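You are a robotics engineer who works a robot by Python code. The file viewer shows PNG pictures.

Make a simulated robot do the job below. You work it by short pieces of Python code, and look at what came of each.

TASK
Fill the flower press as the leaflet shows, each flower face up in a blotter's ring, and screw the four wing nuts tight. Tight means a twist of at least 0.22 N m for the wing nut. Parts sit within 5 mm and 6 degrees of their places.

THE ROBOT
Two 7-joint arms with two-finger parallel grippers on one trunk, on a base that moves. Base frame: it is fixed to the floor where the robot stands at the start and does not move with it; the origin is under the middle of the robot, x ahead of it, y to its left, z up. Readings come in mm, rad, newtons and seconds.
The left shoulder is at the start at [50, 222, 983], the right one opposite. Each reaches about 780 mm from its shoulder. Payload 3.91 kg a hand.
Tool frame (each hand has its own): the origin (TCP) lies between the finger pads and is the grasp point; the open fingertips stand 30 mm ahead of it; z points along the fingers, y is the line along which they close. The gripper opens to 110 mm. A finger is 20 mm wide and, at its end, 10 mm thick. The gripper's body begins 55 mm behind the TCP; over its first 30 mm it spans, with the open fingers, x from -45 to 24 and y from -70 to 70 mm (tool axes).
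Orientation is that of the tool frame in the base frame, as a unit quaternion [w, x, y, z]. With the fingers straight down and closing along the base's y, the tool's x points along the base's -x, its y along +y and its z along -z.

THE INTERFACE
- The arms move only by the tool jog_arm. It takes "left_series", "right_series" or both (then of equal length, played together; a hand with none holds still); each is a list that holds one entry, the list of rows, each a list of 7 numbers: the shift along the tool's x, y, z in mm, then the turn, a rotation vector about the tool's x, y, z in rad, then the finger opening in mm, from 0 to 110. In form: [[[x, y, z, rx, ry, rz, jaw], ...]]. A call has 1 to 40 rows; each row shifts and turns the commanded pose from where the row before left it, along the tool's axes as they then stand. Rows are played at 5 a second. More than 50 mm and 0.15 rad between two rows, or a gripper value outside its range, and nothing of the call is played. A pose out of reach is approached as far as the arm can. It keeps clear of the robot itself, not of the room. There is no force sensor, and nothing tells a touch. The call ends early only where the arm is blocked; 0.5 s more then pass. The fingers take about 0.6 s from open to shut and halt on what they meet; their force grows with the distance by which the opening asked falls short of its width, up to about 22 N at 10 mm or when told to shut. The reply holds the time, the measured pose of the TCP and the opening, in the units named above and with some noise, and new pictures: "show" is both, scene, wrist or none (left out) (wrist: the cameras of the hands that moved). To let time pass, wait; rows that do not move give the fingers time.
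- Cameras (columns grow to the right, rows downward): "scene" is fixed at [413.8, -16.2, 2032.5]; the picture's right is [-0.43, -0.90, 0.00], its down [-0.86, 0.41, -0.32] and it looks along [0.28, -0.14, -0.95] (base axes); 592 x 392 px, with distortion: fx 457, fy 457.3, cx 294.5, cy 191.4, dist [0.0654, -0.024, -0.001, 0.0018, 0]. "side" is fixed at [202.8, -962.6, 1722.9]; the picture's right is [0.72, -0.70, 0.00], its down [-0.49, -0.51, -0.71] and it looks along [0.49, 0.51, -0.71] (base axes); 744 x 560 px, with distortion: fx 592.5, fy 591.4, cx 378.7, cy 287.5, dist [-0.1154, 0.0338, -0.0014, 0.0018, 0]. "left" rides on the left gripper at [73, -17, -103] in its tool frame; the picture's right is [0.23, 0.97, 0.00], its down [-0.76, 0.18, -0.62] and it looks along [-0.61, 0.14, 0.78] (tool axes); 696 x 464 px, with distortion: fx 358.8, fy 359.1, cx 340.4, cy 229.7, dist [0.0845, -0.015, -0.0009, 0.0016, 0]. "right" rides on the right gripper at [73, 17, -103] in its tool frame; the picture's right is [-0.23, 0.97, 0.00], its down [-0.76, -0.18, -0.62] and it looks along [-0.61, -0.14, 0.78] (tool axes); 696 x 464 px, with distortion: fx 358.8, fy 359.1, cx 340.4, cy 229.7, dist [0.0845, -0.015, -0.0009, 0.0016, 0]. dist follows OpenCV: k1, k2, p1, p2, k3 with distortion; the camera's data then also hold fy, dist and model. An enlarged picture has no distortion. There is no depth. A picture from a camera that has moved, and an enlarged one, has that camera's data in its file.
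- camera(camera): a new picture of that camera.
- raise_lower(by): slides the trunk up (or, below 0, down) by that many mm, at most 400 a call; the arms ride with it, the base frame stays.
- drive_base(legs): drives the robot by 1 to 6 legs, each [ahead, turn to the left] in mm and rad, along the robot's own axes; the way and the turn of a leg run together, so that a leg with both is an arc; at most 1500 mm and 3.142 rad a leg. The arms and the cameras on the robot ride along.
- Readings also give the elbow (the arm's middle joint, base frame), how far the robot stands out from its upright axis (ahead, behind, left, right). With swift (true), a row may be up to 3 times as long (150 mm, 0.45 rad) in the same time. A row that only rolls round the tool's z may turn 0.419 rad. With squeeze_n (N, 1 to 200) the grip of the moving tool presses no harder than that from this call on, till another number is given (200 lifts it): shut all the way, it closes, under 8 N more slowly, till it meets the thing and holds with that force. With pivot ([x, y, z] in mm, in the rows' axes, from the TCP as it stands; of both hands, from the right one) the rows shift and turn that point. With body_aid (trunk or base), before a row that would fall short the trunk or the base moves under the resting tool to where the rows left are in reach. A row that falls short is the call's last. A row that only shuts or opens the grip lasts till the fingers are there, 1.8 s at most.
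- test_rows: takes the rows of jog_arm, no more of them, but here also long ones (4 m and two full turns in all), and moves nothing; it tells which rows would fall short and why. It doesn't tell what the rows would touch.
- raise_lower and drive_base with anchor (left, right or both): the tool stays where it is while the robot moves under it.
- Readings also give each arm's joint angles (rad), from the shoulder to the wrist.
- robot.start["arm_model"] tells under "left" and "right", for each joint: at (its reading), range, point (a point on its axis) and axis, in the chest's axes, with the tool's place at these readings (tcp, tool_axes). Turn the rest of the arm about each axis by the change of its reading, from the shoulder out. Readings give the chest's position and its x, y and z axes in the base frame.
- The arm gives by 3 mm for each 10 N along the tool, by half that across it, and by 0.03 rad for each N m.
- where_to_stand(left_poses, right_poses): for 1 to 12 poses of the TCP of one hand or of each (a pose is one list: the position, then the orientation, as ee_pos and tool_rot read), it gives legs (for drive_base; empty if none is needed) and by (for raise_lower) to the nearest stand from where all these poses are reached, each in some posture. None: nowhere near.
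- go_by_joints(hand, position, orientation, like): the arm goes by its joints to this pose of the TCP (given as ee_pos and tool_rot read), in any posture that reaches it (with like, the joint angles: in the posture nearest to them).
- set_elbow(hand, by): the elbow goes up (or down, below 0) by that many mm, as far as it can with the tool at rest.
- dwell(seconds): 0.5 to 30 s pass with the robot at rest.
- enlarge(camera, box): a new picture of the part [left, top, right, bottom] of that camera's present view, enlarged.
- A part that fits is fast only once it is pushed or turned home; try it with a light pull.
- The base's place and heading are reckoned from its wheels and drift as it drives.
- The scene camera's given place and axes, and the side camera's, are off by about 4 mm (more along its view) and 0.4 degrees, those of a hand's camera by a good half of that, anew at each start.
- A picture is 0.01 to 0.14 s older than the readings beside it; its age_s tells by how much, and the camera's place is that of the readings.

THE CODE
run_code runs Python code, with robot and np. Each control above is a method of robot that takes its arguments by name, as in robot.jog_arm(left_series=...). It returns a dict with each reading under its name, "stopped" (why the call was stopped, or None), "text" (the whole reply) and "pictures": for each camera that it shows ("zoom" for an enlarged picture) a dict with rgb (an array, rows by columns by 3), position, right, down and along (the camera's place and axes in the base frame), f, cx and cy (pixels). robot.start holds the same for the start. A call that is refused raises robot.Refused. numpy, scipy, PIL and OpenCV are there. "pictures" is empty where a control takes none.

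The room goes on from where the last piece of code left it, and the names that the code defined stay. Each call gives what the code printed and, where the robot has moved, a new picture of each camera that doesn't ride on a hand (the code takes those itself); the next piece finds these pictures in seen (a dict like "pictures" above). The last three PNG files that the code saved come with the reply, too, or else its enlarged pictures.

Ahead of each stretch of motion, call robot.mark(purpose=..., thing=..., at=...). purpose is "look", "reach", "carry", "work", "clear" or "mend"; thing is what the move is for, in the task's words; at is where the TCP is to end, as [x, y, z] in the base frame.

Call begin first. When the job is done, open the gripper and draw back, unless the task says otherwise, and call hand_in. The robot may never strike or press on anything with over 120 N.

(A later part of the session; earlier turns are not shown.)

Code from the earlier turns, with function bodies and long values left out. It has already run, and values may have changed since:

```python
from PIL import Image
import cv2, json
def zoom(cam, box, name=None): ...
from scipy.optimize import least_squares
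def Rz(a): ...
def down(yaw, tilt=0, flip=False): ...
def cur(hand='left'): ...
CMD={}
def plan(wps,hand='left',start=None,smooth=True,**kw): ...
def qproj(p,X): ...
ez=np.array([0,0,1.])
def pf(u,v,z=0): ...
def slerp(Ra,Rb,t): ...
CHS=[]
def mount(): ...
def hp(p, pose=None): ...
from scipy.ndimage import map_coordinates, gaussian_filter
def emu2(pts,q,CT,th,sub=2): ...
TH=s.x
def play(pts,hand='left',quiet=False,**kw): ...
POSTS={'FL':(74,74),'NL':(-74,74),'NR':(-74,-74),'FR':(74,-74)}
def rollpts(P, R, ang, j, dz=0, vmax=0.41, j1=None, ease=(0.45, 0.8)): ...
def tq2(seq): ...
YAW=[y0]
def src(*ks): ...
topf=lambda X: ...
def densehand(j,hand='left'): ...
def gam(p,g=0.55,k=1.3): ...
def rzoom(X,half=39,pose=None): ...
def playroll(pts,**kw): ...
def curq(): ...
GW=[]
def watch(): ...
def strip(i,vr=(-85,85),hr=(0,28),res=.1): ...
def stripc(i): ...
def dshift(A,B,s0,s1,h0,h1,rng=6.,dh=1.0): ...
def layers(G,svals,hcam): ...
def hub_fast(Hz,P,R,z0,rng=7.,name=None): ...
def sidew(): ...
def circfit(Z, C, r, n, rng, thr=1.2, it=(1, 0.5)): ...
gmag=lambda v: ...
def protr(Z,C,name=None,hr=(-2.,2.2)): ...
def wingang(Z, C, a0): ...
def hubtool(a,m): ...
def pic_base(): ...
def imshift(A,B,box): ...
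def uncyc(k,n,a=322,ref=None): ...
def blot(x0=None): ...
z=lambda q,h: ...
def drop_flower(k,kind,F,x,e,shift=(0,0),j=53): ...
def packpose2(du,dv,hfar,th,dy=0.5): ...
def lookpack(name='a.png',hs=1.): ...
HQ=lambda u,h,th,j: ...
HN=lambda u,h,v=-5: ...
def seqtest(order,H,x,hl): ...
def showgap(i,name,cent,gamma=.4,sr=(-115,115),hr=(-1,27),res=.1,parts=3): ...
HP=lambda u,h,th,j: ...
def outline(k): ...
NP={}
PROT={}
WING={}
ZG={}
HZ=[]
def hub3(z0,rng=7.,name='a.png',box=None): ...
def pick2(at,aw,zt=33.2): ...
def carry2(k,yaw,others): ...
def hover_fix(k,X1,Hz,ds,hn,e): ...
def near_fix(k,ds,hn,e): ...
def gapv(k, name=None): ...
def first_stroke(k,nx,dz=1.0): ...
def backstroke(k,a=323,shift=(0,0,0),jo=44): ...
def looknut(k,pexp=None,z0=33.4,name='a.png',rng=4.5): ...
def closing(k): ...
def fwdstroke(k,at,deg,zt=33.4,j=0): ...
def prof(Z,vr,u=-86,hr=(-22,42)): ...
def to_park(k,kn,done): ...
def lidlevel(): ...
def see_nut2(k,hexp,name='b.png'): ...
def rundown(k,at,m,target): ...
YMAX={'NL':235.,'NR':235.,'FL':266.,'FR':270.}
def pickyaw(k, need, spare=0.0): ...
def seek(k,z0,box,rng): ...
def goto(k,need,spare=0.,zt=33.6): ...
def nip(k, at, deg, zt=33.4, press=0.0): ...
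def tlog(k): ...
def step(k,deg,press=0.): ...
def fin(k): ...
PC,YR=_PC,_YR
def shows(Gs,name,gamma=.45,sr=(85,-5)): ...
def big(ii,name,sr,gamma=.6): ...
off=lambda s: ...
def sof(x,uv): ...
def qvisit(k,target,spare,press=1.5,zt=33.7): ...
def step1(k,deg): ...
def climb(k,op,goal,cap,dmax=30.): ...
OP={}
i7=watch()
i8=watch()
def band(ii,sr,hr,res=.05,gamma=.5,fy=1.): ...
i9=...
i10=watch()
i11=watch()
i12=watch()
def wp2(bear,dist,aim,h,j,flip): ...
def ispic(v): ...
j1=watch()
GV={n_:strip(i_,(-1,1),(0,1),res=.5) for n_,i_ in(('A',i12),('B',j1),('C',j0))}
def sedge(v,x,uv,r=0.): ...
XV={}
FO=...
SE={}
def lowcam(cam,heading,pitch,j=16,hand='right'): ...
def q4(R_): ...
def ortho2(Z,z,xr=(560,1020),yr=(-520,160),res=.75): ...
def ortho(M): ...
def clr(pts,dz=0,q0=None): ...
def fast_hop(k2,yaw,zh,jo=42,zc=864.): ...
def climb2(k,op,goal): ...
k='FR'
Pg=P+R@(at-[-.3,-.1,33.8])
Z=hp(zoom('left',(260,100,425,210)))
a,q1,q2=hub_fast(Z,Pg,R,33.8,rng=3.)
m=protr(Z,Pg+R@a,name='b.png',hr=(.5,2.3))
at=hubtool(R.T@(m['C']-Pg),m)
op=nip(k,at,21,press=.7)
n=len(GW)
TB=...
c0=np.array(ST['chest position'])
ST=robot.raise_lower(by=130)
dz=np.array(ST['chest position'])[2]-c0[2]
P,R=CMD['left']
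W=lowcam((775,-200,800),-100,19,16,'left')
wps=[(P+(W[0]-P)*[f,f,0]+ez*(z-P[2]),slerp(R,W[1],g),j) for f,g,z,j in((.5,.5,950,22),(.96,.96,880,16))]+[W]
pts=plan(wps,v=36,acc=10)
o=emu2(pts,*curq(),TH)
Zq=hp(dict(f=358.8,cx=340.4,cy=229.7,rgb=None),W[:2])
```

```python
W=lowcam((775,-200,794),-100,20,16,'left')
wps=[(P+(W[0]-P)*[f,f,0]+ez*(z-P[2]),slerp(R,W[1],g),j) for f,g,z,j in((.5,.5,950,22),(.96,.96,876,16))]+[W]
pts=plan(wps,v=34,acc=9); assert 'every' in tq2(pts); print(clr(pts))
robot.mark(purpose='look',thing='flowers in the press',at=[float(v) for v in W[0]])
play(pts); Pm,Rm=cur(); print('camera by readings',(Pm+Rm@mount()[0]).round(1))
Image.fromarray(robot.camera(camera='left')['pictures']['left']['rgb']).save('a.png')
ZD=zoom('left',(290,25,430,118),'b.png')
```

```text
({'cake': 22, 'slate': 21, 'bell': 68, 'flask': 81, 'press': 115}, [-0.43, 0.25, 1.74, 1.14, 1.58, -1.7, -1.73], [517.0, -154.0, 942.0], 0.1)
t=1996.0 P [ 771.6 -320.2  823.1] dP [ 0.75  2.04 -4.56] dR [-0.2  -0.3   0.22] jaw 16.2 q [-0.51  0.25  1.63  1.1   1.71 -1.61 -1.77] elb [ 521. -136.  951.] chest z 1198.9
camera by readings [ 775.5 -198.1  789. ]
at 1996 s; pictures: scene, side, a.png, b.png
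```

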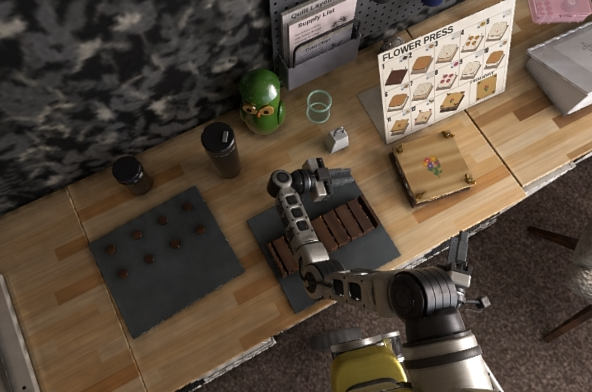

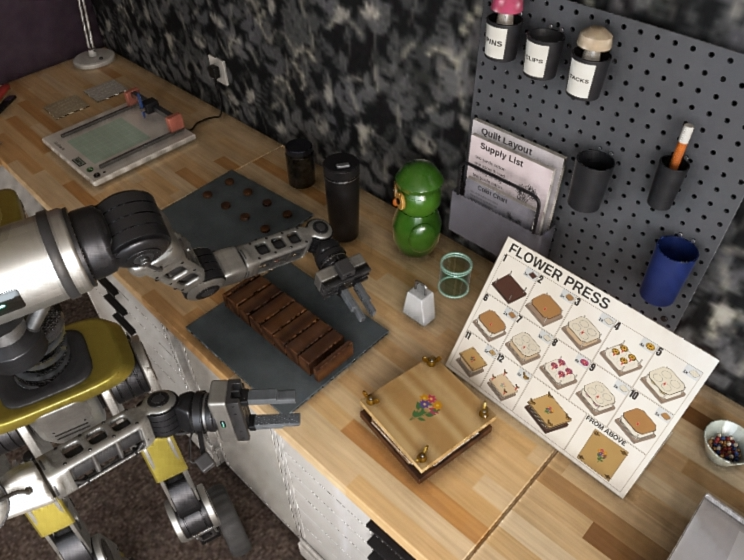

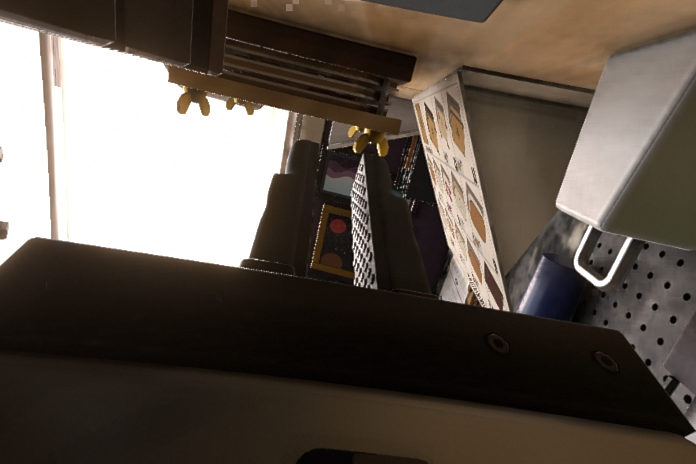

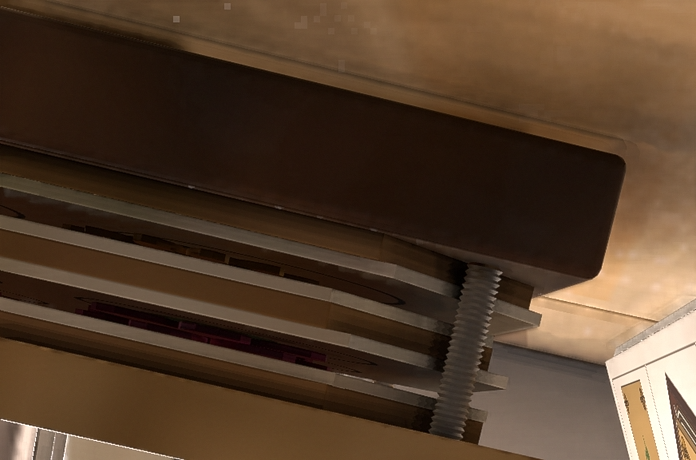

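```python
POSED=(Pm.copy(),Rm.copy())
def avgzoom(box,n=6):
    Zs=[zoom('left',box) for _ in range(n)]; Z=hp(Zs[0],POSED); Z['rgb']=np.mean([z_['rgb'].astype(float) for z_ in Zs],0); return Z
ZDs=[avgzoom(b) for b in((288,30,404,107),(190,15,306,92))]
def stripD(Zs,sr,hr,res,ref=None):
    o=Zs[0]['position']; d=(PC-o)*[1,1,0]; d/=np.linalg.norm(d); e=np.cross(ez,d); ss=np.arange(sr[1],sr[0],-res); hs=np.arange(hr[1],hr[0],-res); S_,H=np.meshgrid(ss,hs); X=(PC+S_[...,None]*e+H[...,None]*ez).reshape(-1,3); out=np.zeros((len(X),3))
    for Z in Zs[::-1]:
        uv=qproj(Z,X); m=(uv>1).all(1)&(uv[:,0]<Z['rgb'].shape[1]-2)&(uv[:,1]<Z['rgb'].shape[0]-2); out[m]=np.stack([map_coordinates(Z['rgb'][...,c].astype(float),[uv[m,1],uv[m,0]],order=3 if res<.1 else 1) for c in range(3)],-1)
    return dict(im=out.reshape(*S_.shape,3),s=ss,h=hs,o=o,d=d,e=e)
def showD(G,gain=2.2,gamma=.6,fy=1):
    im=np.clip(255*np.clip(G['im']*gain/255.,0,1)**gamma,0,255).astype(np.uint8); im=np.ascontiguousarray(cv2.resize(im,None,fx=1,fy=fy)); res=G['s'][0]-G['s'][1]
    for s in range(int(G['s'][-1]/5)*5,int(G['s'][0]),5): c=int((G['s'][0]-s)/res); cv2.line(im,(c,0),(c,10),(0,255,255),1); cv2.putText(im,str(s),(c-8,22),0,.35,(0,255,255),1)
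    return im
GD=stripD(ZDs,(-15,118),(-28,32),.1); Image.fromarray(showD(GD)).save('a.png')
GD2=stripD(ZDs,(-125,10),(-28,32),.1); Image.fromarray(showD(GD2)).save('b.png'); print(topf(GD['o']))
```

```text
[ 40.27 391.86  30.81]
at 1996 s; pictures: a.png, b.png
```

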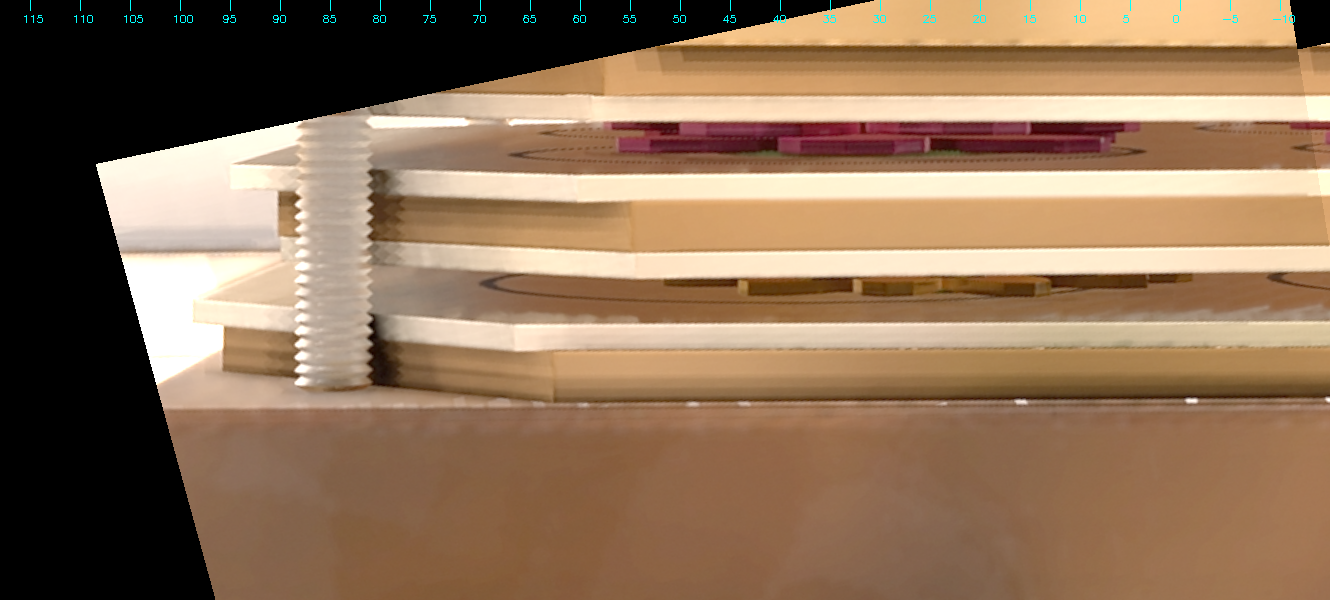

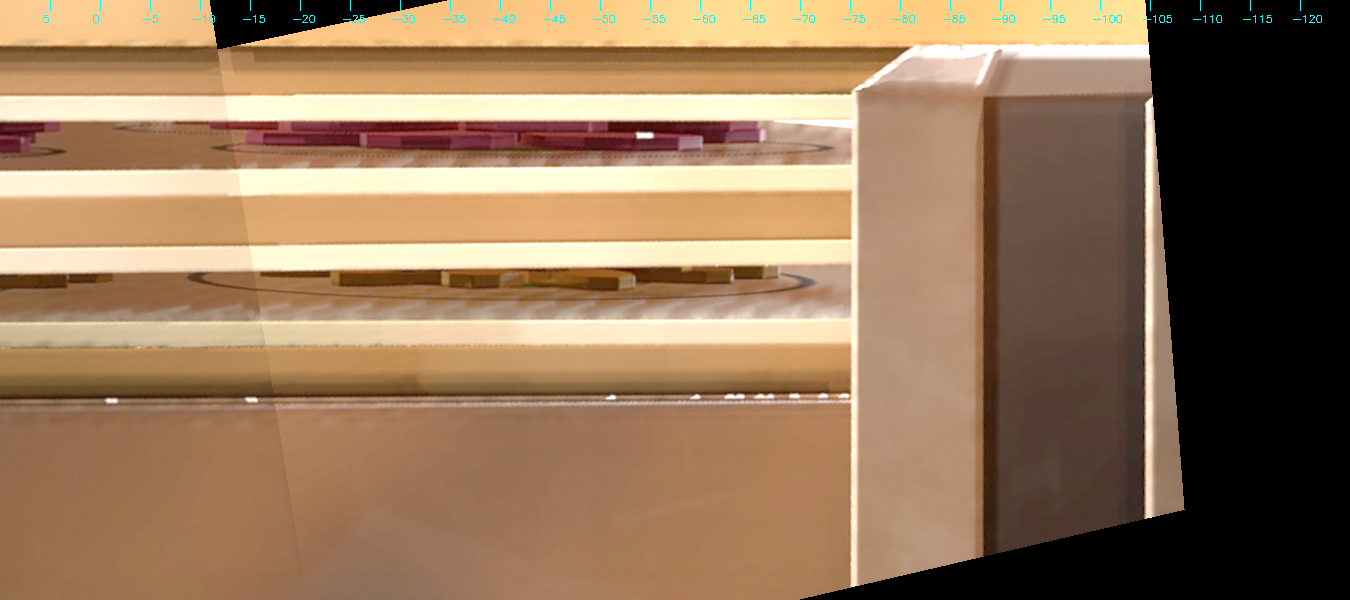

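```python
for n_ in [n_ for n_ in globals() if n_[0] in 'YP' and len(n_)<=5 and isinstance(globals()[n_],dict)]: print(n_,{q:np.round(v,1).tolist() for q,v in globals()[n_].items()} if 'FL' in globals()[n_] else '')
ii=[14,15,16,17,18,19,20,i7,i8,i9,i10,i11,i12]
def edge_s(G,s0,s1,h0,h1,sg):
    c=(G['s']<=s0)&(G['s']>=s1); r=(G['h']<=h1)&(G['h']>=h0); pr=gaussian_filter(np.log(G['im'][r][:,c,2].mean(0)+3),1.5); g=sg*np.gradient(pr); j=int(g[2:-2].argmax())+2; return G['s'][c][j]-.075*.5*(g[j-1]-g[j+1])/(g[j-1]-2*g[j]+g[j+1])
for i in ii:
    G=stripc(i); a=edge_s(G,9,2.2,5.0,5.6,1); b=edge_s(G,1.5,-3,5.0,6.0,-1); c=edge_s(G,-57,-64,5.0,6.2,1); d=edge_s(G,-50,-57,3.6,4.4,1); e=edge_s(G,23.5,19,3.6,4.4,1)
    L=layers(G,(70,55,40,25,10,-5,-20,-35),topf(G['o'])[2]); fit=[np.polyfit(L[:,0],L[:,c_],1) for c_ in(1,2,3,4)]
    print(round(G['t']),'yFL-yNR',round(a-b,2),'yFR-yNR',round(c-d,2),'yNL-yNR',round(e-b,2),' '.join(f"{n_}: {f_[1]:.2f} {np.degrees(f_[0]):+.2f}deg" for n_,f_ in zip(('pink','yellow','pack','all'),fit)))
```

```text
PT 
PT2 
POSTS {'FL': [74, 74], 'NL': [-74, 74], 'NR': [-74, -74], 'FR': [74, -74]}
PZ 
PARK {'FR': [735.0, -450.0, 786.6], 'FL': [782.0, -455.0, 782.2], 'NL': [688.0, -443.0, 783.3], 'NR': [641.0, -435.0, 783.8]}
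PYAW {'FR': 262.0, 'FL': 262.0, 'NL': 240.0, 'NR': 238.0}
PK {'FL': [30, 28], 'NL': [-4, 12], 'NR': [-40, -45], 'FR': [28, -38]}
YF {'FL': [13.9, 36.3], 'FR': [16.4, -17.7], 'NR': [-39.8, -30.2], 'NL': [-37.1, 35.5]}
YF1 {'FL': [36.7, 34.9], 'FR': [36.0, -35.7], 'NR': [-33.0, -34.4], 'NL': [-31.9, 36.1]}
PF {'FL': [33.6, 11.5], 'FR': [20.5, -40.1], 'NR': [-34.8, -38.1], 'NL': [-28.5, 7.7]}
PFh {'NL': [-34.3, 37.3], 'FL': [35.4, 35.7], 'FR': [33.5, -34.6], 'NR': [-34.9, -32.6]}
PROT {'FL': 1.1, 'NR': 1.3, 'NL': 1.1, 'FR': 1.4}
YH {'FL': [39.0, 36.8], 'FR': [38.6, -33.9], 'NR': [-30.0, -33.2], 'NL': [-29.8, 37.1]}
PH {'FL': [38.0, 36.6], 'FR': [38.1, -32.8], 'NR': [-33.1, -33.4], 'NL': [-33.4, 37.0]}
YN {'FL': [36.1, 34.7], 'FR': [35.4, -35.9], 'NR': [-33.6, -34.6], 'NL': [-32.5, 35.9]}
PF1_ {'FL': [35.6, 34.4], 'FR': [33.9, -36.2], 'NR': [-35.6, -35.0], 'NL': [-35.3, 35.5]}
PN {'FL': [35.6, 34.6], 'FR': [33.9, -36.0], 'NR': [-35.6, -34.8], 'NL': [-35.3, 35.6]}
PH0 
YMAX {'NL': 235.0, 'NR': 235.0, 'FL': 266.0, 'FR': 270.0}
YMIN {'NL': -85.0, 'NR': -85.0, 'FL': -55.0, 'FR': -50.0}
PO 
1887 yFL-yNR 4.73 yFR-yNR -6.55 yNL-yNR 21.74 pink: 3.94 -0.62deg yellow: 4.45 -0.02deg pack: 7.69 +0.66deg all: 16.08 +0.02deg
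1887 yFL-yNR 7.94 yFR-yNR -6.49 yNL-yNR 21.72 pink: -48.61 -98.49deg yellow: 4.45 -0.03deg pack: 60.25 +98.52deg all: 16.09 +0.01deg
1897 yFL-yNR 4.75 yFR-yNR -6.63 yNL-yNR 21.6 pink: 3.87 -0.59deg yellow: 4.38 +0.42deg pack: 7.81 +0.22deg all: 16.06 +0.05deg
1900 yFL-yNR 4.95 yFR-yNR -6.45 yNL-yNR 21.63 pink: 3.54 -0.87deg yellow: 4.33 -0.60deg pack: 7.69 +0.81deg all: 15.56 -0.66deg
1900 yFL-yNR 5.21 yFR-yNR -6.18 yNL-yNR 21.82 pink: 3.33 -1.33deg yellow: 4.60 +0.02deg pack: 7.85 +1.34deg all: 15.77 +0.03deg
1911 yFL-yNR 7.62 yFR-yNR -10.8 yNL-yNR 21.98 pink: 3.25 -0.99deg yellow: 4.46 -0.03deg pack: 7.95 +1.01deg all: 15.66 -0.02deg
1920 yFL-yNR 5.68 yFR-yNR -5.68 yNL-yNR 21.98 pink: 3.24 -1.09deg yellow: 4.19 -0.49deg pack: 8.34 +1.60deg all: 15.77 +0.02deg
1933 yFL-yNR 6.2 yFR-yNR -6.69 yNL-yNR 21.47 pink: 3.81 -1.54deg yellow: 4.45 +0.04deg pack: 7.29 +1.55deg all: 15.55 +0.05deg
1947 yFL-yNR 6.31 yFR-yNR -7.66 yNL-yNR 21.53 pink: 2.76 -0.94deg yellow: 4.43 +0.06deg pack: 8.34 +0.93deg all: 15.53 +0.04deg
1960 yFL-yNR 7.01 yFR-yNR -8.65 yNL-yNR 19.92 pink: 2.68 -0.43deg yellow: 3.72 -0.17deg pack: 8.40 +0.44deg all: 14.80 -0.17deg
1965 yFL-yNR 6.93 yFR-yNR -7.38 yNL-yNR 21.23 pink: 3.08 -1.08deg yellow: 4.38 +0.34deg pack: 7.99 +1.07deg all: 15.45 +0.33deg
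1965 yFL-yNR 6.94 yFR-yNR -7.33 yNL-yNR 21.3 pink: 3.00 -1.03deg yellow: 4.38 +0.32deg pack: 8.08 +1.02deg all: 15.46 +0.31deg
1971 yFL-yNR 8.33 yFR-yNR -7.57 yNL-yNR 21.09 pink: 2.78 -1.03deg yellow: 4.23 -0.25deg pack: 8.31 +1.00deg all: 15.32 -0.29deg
at 1996 s; pictures: none, as the robot has not moved
```

```python
def hedge(G,s,h0,sg,w=3.,rng=1.0):
    m=np.abs(G['s']-s)<w; lin=(np.clip(G['im'][:,m],0,255)/255.)**2.2; pr=gaussian_filter(lin.mean(1)[:,2],1.); hs=G['h']; dh=hs[0]-hs[1]; g=sg*np.gradient(pr); w_=np.where(np.abs(hs-h0)<rng)[0]; i=w_[g[w_].argmax()]
    ii_=np.arange(i-5,i+6); ww=np.maximum(g[ii_]-.15*g[i],0); return float((hs[ii_]*ww).sum()/ww.sum())
def true_h(G,xv,s,happ,y,side):
    # sheet with pose y (press frame), press pose xv; side 'N' (u=-85) or 'L' (v=+85)
    def w_(uv): q=Rz(xv[2])[:2,:2]@(Rz(y[2])[:2,:2]@np.array(uv,float)+y[:2])+xv[:2]; return pf(q[0],q[1],0)[:2]
    a,b=(w_((-85,-50)),w_((-85,50))) if side=='N' else (w_((-50,85)),w_((50,85))); o=G['o']; X=(PC+s*G['e'])[:2]
    t,l=np.linalg.solve(np.array([X-o[:2],a-b]).T,a-o[:2]); hc=o[2]-PC[2]; return -50+100*l,hc+(happ-hc)*t
EN=[('top blotter',25.2,1),('mid blotter 2',14.6,-1),('mid blotter 1',9.3,1),('low blotter',-.7,-1)]
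for i in [14,15,16,17,18,19,20,i7,i8,i9,i10,i12]:
    G=strip(i,(-45,88),(-4,30),res=.075); rows=[]
    for s in np.arange(82,-38,-6.):
        hh=[true_h(G,XV['A'],s,hedge(G,s,h0+(.25 if n_!='low blotter' else 0)*0+.004*(20-s)*(n_=='top blotter'),sg,rng=1.3),SE[n_],'N') for n_,h0,sg in EN]; rows.append([hh[0][0],hh[0][1]-hh[1][1],hh[1][1]-hh[2][1],hh[2][1]-hh[3][1]])
    rows=np.array(rows); o=''
    for c,n_ in((1,'pink'),(3,'yellow'),(2,'card')):
        f=least_squares(lambda x:x[0]+x[1]*rows[:,0]/70-rows[:,c],[rows[:,c].mean(),0],loss='cauchy',f_scale=.03); o+=f' | {n_} {f.x[0]:.3f} left-right(70mm) {f.x[1]:+.3f} sd {np.median(np.abs(f.fun)):.3f}'
    print(round(GW[i][0]),o)
```

```text
1887  | pink 7.575 left-right(70mm) +0.090 sd 0.011 | yellow 7.741 left-right(70mm) +0.127 sd 0.010 | card 4.170 left-right(70mm) -0.026 sd 0.007
1887  | pink 7.577 left-right(70mm) +0.080 sd 0.012 | yellow 7.742 left-right(70mm) +0.124 sd 0.010 | card 4.167 left-right(70mm) -0.031 sd 0.016
1897  | pink 7.530 left-right(70mm) +0.107 sd 0.010 | yellow 7.743 left-right(70mm) +0.135 sd 0.012 | card 4.161 left-right(70mm) -0.036 sd 0.015
1900  | pink 7.321 left-right(70mm) +0.159 sd 0.027 | yellow 7.721 left-right(70mm) +0.246 sd 0.023 | card 4.137 left-right(70mm) -0.035 sd 0.010
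1900  | pink 7.207 left-right(70mm) +0.140 sd 0.017 | yellow 7.810 left-right(70mm) +0.070 sd 0.015 | card 4.122 left-right(70mm) -0.024 sd 0.007
1911  | pink 7.226 left-right(70mm) +0.121 sd 0.008 | yellow 7.725 left-right(70mm) +0.060 sd 0.017 | card 4.119 left-right(70mm) +0.003 sd 0.008
1920  | pink 7.249 left-right(70mm) -0.035 sd 0.044 | yellow 7.687 left-right(70mm) +0.094 sd 0.021 | card 4.116 left-right(70mm) -0.050 sd 0.016
1933  | pink 7.220 left-right(70mm) +0.167 sd 0.019 | yellow 7.897 left-right(70mm) +0.043 sd 0.014 | card 4.097 left-right(70mm) -0.016 sd 0.014
1947  | pink 7.476 left-right(70mm) +0.755 sd 0.104 | yellow 7.880 left-right(70mm) +0.072 sd 0.014 | card 4.104 left-right(70mm) -0.021 sd 0.011
1960  | pink 9.315 left-right(70mm) +0.133 sd 0.534 | yellow 7.875 left-right(70mm) +0.091 sd 0.010 | card 4.095 left-right(70mm) -0.028 sd 0.009
1965  | pink 7.220 left-right(70mm) +0.198 sd 0.028 | yellow 7.874 left-right(70mm) +0.054 sd 0.007 | card 4.096 left-right(70mm) -0.016 sd 0.011
1971  | pink 7.823 left-right(70mm) +0.064 sd 0.338 | yellow 7.875 left-right(70mm) +0.119 sd 0.007 | card 4.095 left-right(70mm) -0.045 sd 0.013
at 1996 s; pictures: none, as the robot has not moved
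```

```python
G=stripD(ZDs,(-78,105),(-12,32),.075); GV['D']=G
obsD=[('low card',(56,85),62.6),('low card',(85,56),95.7),('low blotter',(56,85),66.5),('low blotter',(85,56),98.6),('mid blotter 1',(56,85),54.7),('mid card',(56,85),54.9),('mid card',(85,56),90.2),('mid blotter 2',(56,85),60.1),('mid blotter 2',(85,56),94.8),('top blotter',(56,85),58.8),('top card',(56,85),57.6)]
sh=lambda q,c:Rz(SE[q][2])[:2,:2]@np.array(c,float)+SE[q][:2]
s=least_squares(lambda x:np.r_[[(sedge('D',x,sh(q,c))-o_)/.5 for q,c,o_ in obsD],(sedge('D',x,POSTS['FL'])-84.6)/.15,(x-[0,0,-1.2])/[3,1.5,.3]],np.zeros(3)); XV['D']=s.x; print(s.x.round(2),(s.fun[:11]*.5).round(1))
FO['yFL']+=[('D',1,51.6),('D',-1,-1.2)]; FO['yNL']+=[('D',1,-16.),('D',-1,-68.)]; FO['pFL']+=[('D',1,57.3),('D',-1,4.)]; FO['pNL']+=[('D',1,-11.),('D',-1,-66.5)]
for q in('yFL','yNL','pFL','pNL'):
    ob_=FO[q]; c0=np.sign(POSTS[q[1:]])*35.; s=least_squares(lambda y:np.r_[[(sedge(v,XV[v],c0+y[:2],sg*(23.3+y[2]))-o_)/.6 for v,sg,o_ in ob_],y[2]/.4],np.zeros(3)); print(q,s.x.round(1),(s.fun*.6).round(1))
EN2=[('top blotter',22.5,1),('mid blotter 2',12.3,-1),('mid blotter 1',7.0,1),('low blotter',-2.8,-1)]; rows=[]
for s_ in np.arange(50,-70,-6.):
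    if -22<s_<-8: continue
    hh=[true_h(G,XV['D'],s_,hedge(G,s_,h0+sl*(30-s_),sg,rng=1.2),SE[n_],'L') for (n_,h0,sg),sl in zip(EN2,(0,.006,.009,.004))]; rows.append([hh[0][0]]+[h_[1] for h_ in hh])
rows=np.array(rows); print(rows.round(2))
for nm,v in(('pink',rows[:,1]-rows[:,2]),('card',rows[:,2]-rows[:,3]),('yellow',rows[:,3]-rows[:,4])):
    f=least_squares(lambda x:x[0]+x[1]*rows[:,0]/70-v,[v.mean(),0],loss='cauchy',f_scale=.03); print(nm,f.x.round(3),np.median(np.abs(f.fun)).round(3))
```

```text
[-0.2   1.99 -0.79] [ 0.3 -0.   0.1 -0.1  0.1  0.4  0.   0.5  0.   0.4  0.8]
yFL [-8.7  3.1  0.3] [ 0.5 -0.5  0.2 -0.   0.5]
yNL [0.3 0.7 0.2] [-0.1  0.2 -0.2  0.1 -0.1  0.1  0.3]
pFL [-4.  -0.6  0. ] [-0.7  0.2  0.6 -0.8  0.6  0.1]
pNL [ 2.2 -3.   0.7] [-0.1 -1.5  0.3  0.3  0.7  0.3 -2.   1.2  1. ]
[[ 48.94  24.33  16.5   12.39   5.06]
 [ 44.35  24.33  16.52  12.41   5.03]
 [ 39.74  24.31  16.5   12.42   5.01]
 [ 35.12  24.31  16.51  12.43   4.98]
 [ 30.48  24.3   16.53  12.44   4.99]
 [ 25.83  24.29  16.54  12.45   4.96]
 [ 21.17  24.28  16.55  12.47   5.01]
 [ 16.49  24.27  16.56  12.48   4.99]
 [ 11.8   24.26  16.57  12.49   4.95]
 [  7.1   24.26  16.58  12.5    4.96]
 [ -7.1   24.33  16.63  12.54   4.93]
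 [-11.86  24.32  16.64  12.56   4.9 ]
 [-16.63  24.31  16.65  12.57   4.89]
 [-21.42  24.29  16.65  12.59   4.87]
 [-26.22  24.29  16.67  12.6    4.84]
 [-31.04  24.28  16.69  12.6    4.84]
 [-35.87  24.27  16.7   12.61   4.83]
 [-40.72  24.27  16.71  12.63   4.82]]
pink [7.68 0.2 ] 0.014
card [4.08 0.01] 0.007
yellow [ 7.6  -0.35] 0.011
at 1996 s; pictures: none, as the robot has not moved
```

```python
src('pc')
import inspect,linecache
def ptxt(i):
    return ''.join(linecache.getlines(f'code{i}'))
import re
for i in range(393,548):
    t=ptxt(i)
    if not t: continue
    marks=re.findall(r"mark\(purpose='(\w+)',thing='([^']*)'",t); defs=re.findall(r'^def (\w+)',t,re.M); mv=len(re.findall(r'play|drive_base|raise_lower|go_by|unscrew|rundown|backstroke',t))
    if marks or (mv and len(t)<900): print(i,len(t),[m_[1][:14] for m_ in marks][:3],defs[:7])
```

```text
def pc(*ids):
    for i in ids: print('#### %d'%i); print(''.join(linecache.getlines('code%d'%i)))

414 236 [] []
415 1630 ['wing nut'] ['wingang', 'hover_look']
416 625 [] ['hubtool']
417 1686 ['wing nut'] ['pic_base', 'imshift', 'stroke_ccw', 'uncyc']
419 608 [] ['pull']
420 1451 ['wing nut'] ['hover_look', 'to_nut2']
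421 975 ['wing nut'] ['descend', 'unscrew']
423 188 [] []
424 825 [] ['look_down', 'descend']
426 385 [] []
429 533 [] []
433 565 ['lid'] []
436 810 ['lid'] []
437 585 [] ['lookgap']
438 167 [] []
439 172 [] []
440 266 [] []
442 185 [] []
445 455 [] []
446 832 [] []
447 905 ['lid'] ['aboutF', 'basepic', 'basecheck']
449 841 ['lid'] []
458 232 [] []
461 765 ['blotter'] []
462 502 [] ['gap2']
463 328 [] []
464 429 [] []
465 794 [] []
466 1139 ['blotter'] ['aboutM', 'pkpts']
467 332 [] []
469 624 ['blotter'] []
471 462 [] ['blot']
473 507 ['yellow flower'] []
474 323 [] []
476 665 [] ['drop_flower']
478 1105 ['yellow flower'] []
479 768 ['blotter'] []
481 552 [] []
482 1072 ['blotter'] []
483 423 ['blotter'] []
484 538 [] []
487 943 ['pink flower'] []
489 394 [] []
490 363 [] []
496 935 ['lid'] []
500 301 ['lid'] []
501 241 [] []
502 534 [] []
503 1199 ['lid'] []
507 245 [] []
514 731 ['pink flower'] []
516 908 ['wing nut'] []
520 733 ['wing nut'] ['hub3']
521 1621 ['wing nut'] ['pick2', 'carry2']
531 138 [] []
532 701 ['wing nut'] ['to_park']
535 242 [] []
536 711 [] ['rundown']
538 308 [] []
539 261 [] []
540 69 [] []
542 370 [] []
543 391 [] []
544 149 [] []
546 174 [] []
at 1996 s; pictures: none, as the robot has not moved
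```

```python
import ast,types
N_=max(i for i in range(500,700) if ptxt(i))
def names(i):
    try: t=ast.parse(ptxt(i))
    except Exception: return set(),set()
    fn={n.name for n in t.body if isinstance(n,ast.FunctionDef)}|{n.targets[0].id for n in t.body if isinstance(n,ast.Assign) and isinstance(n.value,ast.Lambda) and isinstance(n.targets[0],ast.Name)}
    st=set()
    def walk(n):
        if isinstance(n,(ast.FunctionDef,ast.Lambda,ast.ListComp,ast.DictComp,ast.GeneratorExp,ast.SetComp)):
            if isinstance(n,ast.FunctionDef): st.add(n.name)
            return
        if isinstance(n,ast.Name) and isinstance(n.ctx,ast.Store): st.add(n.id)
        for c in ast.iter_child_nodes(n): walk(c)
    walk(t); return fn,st
oldfn={}
for i in range(1,544):
    for n_ in names(i)[0]: oldfn[n_]=i
new=set().union(*[names(i)[1] for i in range(544,N_)])
print('functions overwritten',{n_:oldfn[n_] for n_ in new if n_ in oldfn})
use={}
for n_,f_ in list(globals().items()):
    if isinstance(f_,types.FunctionType) and f_.__code__.co_filename.startswith('code') and int(f_.__code__.co_filename[4:])<544:
        def gl(c): 
            import dis
            return {x.argval for x in dis.get_instructions(c) if x.opname in('LOAD_GLOBAL','LOAD_NAME')}.union(*[gl(k_) for k_ in c.co_consts if isinstance(k_,types.CodeType)])
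        for g_ in gl(f_.__code__)&new: use.setdefault(g_,[]).append(n_)
print({k_:v[:7] for k_,v in use.items()})
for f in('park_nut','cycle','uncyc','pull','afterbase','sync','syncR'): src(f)
```

```text
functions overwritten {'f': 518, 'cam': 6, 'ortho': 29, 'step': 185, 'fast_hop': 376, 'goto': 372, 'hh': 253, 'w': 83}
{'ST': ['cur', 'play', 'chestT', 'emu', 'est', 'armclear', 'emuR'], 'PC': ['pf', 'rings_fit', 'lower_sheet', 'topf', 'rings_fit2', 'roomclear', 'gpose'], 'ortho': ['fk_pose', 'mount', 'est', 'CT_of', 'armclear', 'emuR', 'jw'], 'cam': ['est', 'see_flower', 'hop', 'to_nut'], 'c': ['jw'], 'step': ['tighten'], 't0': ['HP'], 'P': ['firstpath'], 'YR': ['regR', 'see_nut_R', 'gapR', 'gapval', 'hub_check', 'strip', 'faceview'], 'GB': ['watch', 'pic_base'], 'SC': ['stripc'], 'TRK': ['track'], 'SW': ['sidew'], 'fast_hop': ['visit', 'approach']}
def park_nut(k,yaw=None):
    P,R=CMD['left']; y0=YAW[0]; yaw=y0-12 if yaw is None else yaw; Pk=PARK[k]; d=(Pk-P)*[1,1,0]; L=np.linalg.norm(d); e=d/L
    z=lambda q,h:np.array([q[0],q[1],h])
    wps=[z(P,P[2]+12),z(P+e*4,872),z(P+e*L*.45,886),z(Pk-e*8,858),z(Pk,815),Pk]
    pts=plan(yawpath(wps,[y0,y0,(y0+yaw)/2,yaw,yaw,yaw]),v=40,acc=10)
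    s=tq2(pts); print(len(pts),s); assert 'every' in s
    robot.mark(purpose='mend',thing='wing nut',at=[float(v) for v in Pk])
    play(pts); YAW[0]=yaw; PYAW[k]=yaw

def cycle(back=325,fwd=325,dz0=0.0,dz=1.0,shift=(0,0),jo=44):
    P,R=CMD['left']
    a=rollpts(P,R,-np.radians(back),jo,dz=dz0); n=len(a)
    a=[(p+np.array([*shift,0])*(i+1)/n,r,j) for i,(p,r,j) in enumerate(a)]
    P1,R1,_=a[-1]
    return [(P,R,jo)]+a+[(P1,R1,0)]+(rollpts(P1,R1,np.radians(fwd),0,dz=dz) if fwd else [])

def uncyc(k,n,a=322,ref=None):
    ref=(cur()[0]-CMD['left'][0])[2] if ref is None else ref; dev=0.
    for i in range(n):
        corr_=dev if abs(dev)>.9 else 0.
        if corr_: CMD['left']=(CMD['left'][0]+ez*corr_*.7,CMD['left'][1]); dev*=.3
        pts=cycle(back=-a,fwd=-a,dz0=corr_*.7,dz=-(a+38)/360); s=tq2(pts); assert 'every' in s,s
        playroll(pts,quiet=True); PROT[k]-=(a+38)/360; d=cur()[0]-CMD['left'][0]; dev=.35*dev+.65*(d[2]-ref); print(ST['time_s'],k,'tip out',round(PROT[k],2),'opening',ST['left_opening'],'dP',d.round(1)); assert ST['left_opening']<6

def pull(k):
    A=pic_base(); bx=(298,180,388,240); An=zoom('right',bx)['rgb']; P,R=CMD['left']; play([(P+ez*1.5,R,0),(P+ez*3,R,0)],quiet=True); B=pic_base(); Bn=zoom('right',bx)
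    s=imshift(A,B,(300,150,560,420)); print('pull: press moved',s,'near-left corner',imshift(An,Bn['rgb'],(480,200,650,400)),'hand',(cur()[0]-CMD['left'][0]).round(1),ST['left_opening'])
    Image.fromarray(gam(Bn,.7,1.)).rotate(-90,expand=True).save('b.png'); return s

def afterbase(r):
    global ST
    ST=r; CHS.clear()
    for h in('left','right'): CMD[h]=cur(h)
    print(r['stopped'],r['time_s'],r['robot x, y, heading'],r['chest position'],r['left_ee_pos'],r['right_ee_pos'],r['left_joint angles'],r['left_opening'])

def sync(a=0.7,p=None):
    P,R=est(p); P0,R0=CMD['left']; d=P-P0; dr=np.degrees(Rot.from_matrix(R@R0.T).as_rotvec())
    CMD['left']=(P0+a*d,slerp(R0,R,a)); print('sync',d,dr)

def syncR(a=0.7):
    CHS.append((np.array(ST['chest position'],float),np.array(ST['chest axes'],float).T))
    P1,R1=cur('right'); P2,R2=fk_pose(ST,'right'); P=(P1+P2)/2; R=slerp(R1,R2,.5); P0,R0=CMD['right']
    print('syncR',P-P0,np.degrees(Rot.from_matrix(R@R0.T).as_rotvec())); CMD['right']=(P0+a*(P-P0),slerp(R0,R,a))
at 1996 s; pictures: none, as the robot has not moved
```

```python
def restore(i,name):
    t=ast.parse(ptxt(i)); 
    for n in t.body:
        if (isinstance(n,ast.FunctionDef) and n.name==name) or (isinstance(n,ast.Assign) and isinstance(n.targets[0],ast.Name) and n.targets[0].id==name): exec(compile(ast.Module([n],[]),f'code{i}','exec'),globals())
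restore(6,'cam'); restore(29,'ortho'); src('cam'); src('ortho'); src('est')
WING.update(NL=99.,FR=38.,NR=13.,FL=144.); NP['FR']=np.array([763.9,-661.8,0]); ZG['FR']=845.
P,R=CMD['left']; Rn=down(-36,0,True); Ph=np.array([*NP['FL'][:2],ZG['FL']+20+130])
wps=[(P+ez*45+(Ph-P)*[.04,.04,0],slerp(R,Rn,.03),20),(P+(Ph-P)*[.45,.45,.72],slerp(R,Rn,.45),32),(Ph,Rn,42)]
pts=plan(wps,v=36,acc=10,w=.3); s=tq2(pts); print(len(pts),s,clr(pts)); assert 'every' in s
o=emu2(pts,*curq(),TH); print([ (round(float((p[0]+densehand(p[2])@p[1].T)[:,0].max())),round(float((p[0]+densehand(p[2])@p[1].T)[:,2].min()))) for p in pts])
robot.mark(purpose='mend',thing='wing nut',at=[float(v) for v in Ph-ez*150])
play(pts,swift=True); YAW[0]=-36.
ST=robot.raise_lower(by=-130); CHS.clear()
for h_ in('left','right'): CMD[h_]=(CMD[h_][0]-ez*130,CMD[h_][1]); print(h_,(cur(h_)[0]-CMD[h_][0]).round(1))
print(ST['left_joint angles'],ST['chest position'])
P,R=CMD['left']; Z=hp(zoom('left',(260,70,425,180))); a,q1,q2=hub_fast(Z,P,R,53.4,rng=8.); m=protr(Z,P+R@a,name='a.png',hr=(.2,2.2)); at=hubtool(R.T@(m['C']-P),m); print(at.round(1),q1,m['h'],m['e'],wingang(Z,m['C'],144.))
k0=watch(); print({q:dshift(stripc(j1),stripc(k0),*w,rng=3.5,dh=2.5) for q,w in TB.items() if q!='low'})
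```

```text
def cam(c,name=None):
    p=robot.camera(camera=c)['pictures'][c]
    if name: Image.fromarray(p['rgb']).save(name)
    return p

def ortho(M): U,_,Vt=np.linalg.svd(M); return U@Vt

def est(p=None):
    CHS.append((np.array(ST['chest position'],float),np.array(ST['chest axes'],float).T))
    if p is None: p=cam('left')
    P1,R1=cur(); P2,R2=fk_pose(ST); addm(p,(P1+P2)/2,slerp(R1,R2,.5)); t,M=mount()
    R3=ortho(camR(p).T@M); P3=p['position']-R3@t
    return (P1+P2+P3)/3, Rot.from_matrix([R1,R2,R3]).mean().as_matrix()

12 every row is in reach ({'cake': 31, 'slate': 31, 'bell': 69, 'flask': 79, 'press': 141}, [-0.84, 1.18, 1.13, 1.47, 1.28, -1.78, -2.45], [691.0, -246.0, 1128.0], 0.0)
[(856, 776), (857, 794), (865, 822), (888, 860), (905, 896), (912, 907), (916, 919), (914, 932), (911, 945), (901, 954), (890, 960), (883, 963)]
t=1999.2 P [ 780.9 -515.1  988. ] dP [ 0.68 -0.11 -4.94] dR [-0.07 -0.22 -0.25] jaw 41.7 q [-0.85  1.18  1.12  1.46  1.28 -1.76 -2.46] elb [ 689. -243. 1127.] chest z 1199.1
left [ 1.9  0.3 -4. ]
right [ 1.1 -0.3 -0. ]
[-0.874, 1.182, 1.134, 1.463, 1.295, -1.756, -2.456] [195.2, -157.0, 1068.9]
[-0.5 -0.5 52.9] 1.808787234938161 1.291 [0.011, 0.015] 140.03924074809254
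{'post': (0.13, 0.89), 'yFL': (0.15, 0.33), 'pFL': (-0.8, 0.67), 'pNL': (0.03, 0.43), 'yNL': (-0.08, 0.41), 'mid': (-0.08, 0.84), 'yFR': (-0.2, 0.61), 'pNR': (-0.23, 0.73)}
at 2001 s; pictures: scene, side, a.png
```

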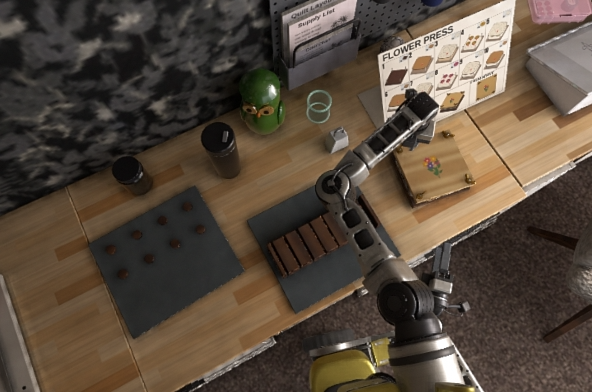

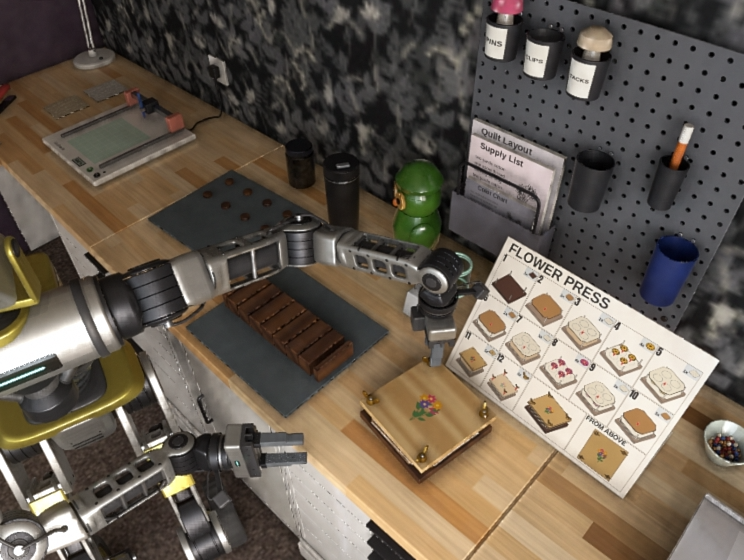

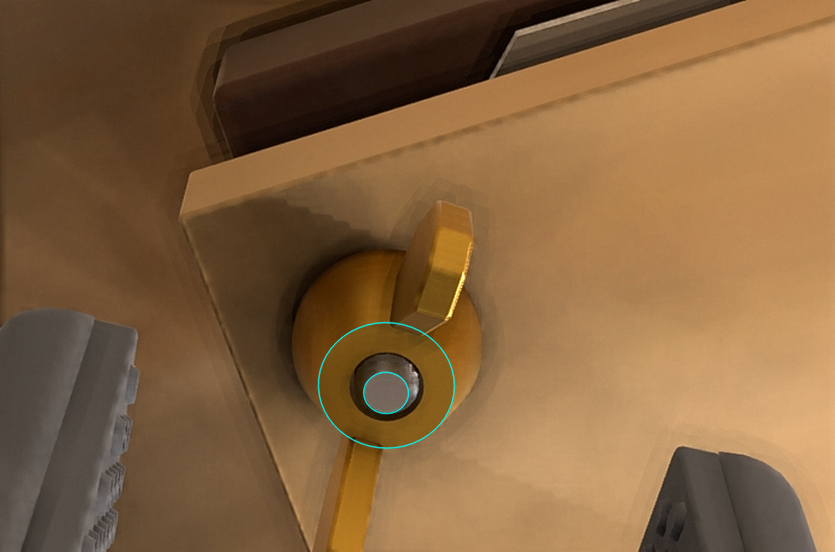

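```python
def findhub(z0=48.4,box=(260,85,425,195),rngs=(6.5,4.2)):
    P,R=CMD['left']; Z=hp(zoom('left',box)); best=None
    for rng in rngs:
        a,q1,q2=hub_fast(Z,P,R,z0,rng=rng); C1,r1,e1=circfit(Z,P+R@a,6.2,gmag,.7,it=(1,.5,.3)); at=hubtool(R.T@(C1-P),{'r':[r1]})
        if best is None or e1<best[2]: best=(at,q1,e1,C1)
        if q1>1.35 and e1<.025: break
    at,q1,e1,C1=best; HZ.append((ST['time_s'],k,Z,P,R,z0,WING.get(k),C1)); print('  ',ST['time_s'],k,'yaw',round(YAW[0]),'hub',at.round(1),round(q1,2),round(e1,3),'dP',(cur()[0]-P).round(1),'q7',ST['left_joint angles'][6])
    assert e1<.035 and abs(at[2]-z0)<5, 'hub not found'
    return at
def dive(at,zt,jo=26):
    P,R=CMD['left']; Pg=P+R@(at-[-.3,-.1,zt]); return [(P+(Pg-P)*[.75,.75,.42],R,42),(P+(Pg-P)*[1,1,.87],R,jo),(Pg,R,jo)],Pg,R
def slacken(k,at,zt=33.3):
    dn,Pg,R=dive(at,zt); NP[k]=Pg*[1,1,0]; deg=float(min(np.degrees(2.8-ST['left_joint angles'][6]),YMAX[k]+4-YAW[0],322))
    playroll(dn+[(Pg,R,0)]+rollpts(Pg,R,-np.radians(deg),0,dz=-deg/360),quiet=True); YAW[0]+=deg; WING[k]=YAW[0]; PROT[k]-=deg/360; ZG[k]=CMD['left'][0][2]
    print(ST['time_s'],k,'back',round(deg),'p',round(PROT[k],2),'opening',ST['left_opening'],'dP',(cur()[0]-CMD['left'][0]).round(1),'q7',ST['left_joint angles'][6]); assert ST['left_opening']<5
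def hopto(k,y):
    pts=fast_hop(k,y,ZG[k]+15); robot.mark(purpose='mend',thing='wing nut',at=[float(v) for v in pts[-1][0]-ez*15]); play(pts,swift=True,quiet=True); YAW[0]=y
PROT.update(FL=1.17,NR=1.35,NL=1.11,FR=1.45); FIN=dict(PROT); KW=[k0]
k='FL'; slacken(k,at)
k='NR'; hopto(k,13.); slacken(k,findhub()); KW.append(watch())
k='NL'; hopto(k,-80.); slacken(k,findhub()); KW.append(watch())
k='FR'; hopto(k,38.); at=findhub(); KW.append(watch()); slacken(k,at); KW.append(watch()); sidew()
for i_ in KW[1:]: print(round(GW[i_][0]),{q:dshift(stripc(k0),stripc(i_),*w,rng=5.5) for q,w in TB.items() if q!='low'})
Image.fromarray(band(KW,(-10,80),(2.,24),res=.075)).save('a.png')
```

```text
2006.0 FL back 301 p 0.33 opening 2.7 dP [ 1.1  0.4 -2.6] q7 2.749
   2009.7 NR yaw 13 hub [-1.   0.1 46.3] 1.17 0.01 dP [ 0.4 -0.6 -5.1] q7 -1.073
2013.4 NR back 222 p 0.73 opening 2.7 dP [ 0.5 -1.  -5.2] q7 2.798
   2017.7 NL yaw -80 hub [-0.7 -0.1 46.2] 1.98 0.011 dP [ 0.2  0.8 -6.5] q7 -2.719
2022.3 NL back 316 p 0.23 opening 2.6 dP [ 1.2  0.7 -5.9] q7 2.759
   2025.7 FR yaw 38 hub [ 1.4 -1.1 48.3] 1.76 0.012 dP [ 1.8  0.4 -5.1] q7 -1.237
2029.9 FR back 231 p 0.81 opening 2.5 dP [ 1.8 -0.5 -3.4] q7 2.662
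2013 {'post': (-0.44, 0.76), 'yFL': (4.73, 0.56), 'pFL': (-0.22, 0.5), 'pNL': (-0.6, 0.2), 'yNL': (-0.43, 0.3), 'mid': (-0.51, 0.85), 'yFR': (1.16, 0.36), 'pNR': (-0.25, 0.4)}
2022 {'post': (1.48, 0.74), 'yFL': (1.86, 0.47), 'pFL': (5.36, 0.49), 'pNL': (-0.83, 0.2), 'yNL': (1.65, 0.37), 'mid': (1.12, 0.78), 'yFR': (3.14, 0.46), 'pNR': (1.53, 0.36)}
2026 {'post': (0.7, 0.57), 'yFL': (-4.14, 0.45), 'pFL': (3.28, 0.3), 'pNL': (2.33, 0.19), 'yNL': (-4.53, 0.23), 'mid': (0.21, 0.6), 'yFR': (4.4, 0.42), 'pNR': (3.62, 0.19)}
2030 {'post': (1.26, 0.74), 'yFL': (1.81, 0.52), 'pFL': (5.42, 0.43), 'pNL': (-5.47, 0.21), 'yNL': (1.61, 0.23), 'mid': (0.94, 0.88), 'yFR': (3.07, 0.43), 'pNR': (4.13, 0.25)}
at 2030 s; pictures: scene, side, a.png
```

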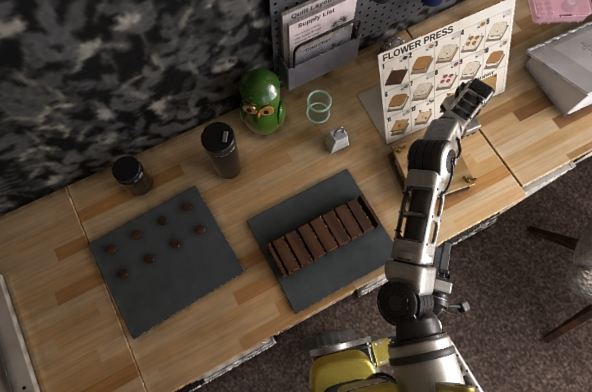

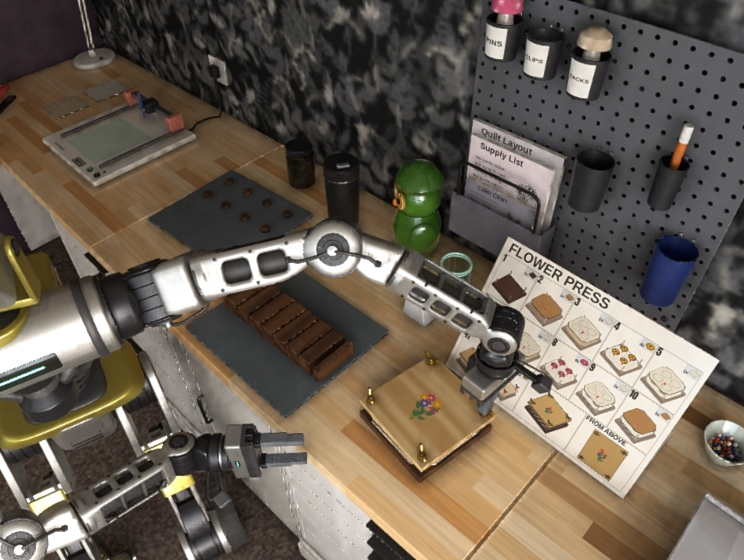

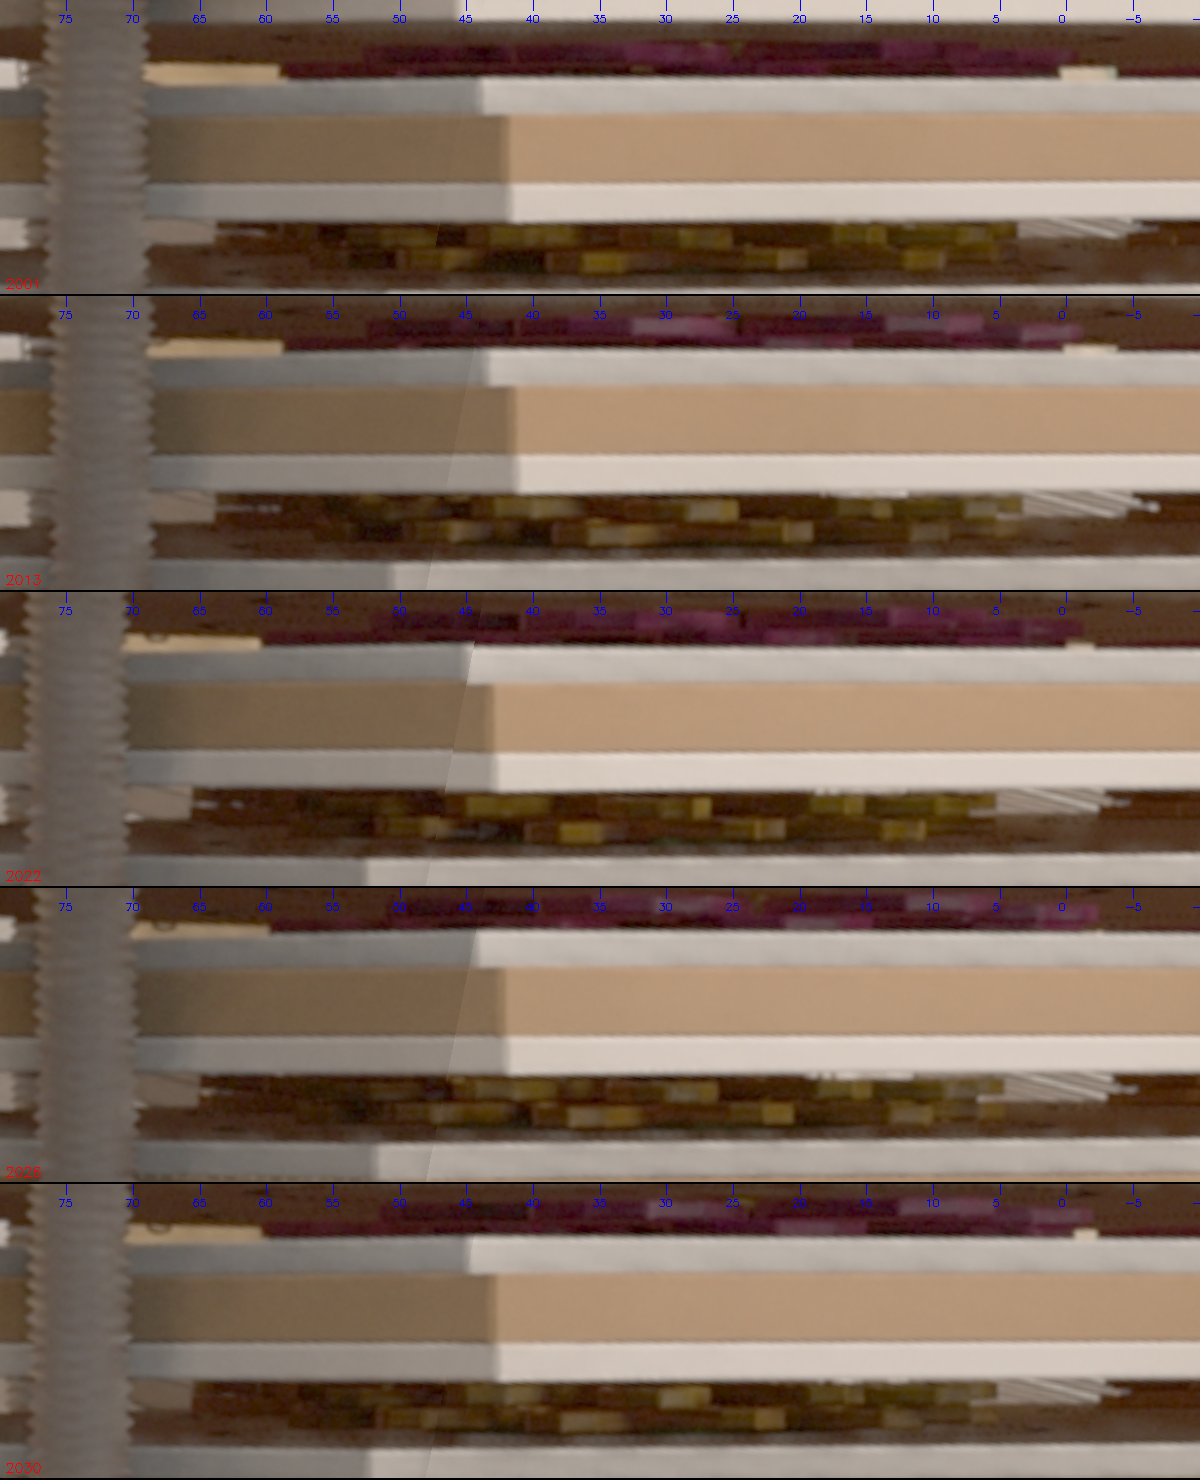

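```python
def unwind(k,pend=-3.68):
    robot.mark(purpose='mend',thing='wing nut',at=[float(v) for v in CMD['left'][0]+ez*(PROT[k]-pend)])
    n=int(np.ceil((PROT[k]-pend)*2-.15)); ref=(cur()[0]-CMD['left'][0])[2]
    if n//2: uncyc(k,n//2,ref=ref)
    if n%2: uncyc(k,1,a=142,ref=ref)
def pull(k):
    A=pic_base(); sb=zoom('side',[345,345,505,490])['rgb']; P,R=CMD['left']; play([(P+ez*1.5,R,0),(P+ez*3,R,0)],quiet=True); B=pic_base(); sc=zoom('side',[345,345,505,490])['rgb']
    s=imshift(A,B,(300,150,560,420)); print('pull: press moved',s,imshift(sb,sc,(300,170,450,310)),'hand',(cur()[0]-CMD['left'][0]).round(1),ST['left_opening'])
    bx=rzoom(pf(*POSTS[k],50)); Image.fromarray(gam(zoom('right',bx),.7,1.)).rotate(-90,expand=True).save('b.png'); Image.fromarray(sc).save('c.png'); return s
k='FR'; unwind(k); pull(k); print(YAW,CMD['left'][0]); zoom('left',(260,100,425,210),'a.png')
```

```text
2038.4 FR tip out -0.19 opening 2.5 dP [ 1.8 -0.6 -3.9]
2046.9 FR tip out -1.19 opening 2.5 dP [ 1.4  0.2 -4.3]
2055.2 FR tip out -2.19 opening 2.5 dP [-0.   0.8 -2.9]
2063.6 FR tip out -3.19 opening 2.5 dP [ 2.5 -0.3 -2.8]
2068.6 FR tip out -3.69 opening 2.5 dP [ 2.   0.8 -1.4]
pull: press moved (np.int64(1), np.int64(0), 0.99) (np.int64(0), np.int64(0), 1.0) hand [ 2.   1.1 -1.6] 2.5
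[269.3030618943134] [ 764.63 -659.99  853.14]
at 2070 s; pictures: scene, side, b.png, c.png, a.png
```

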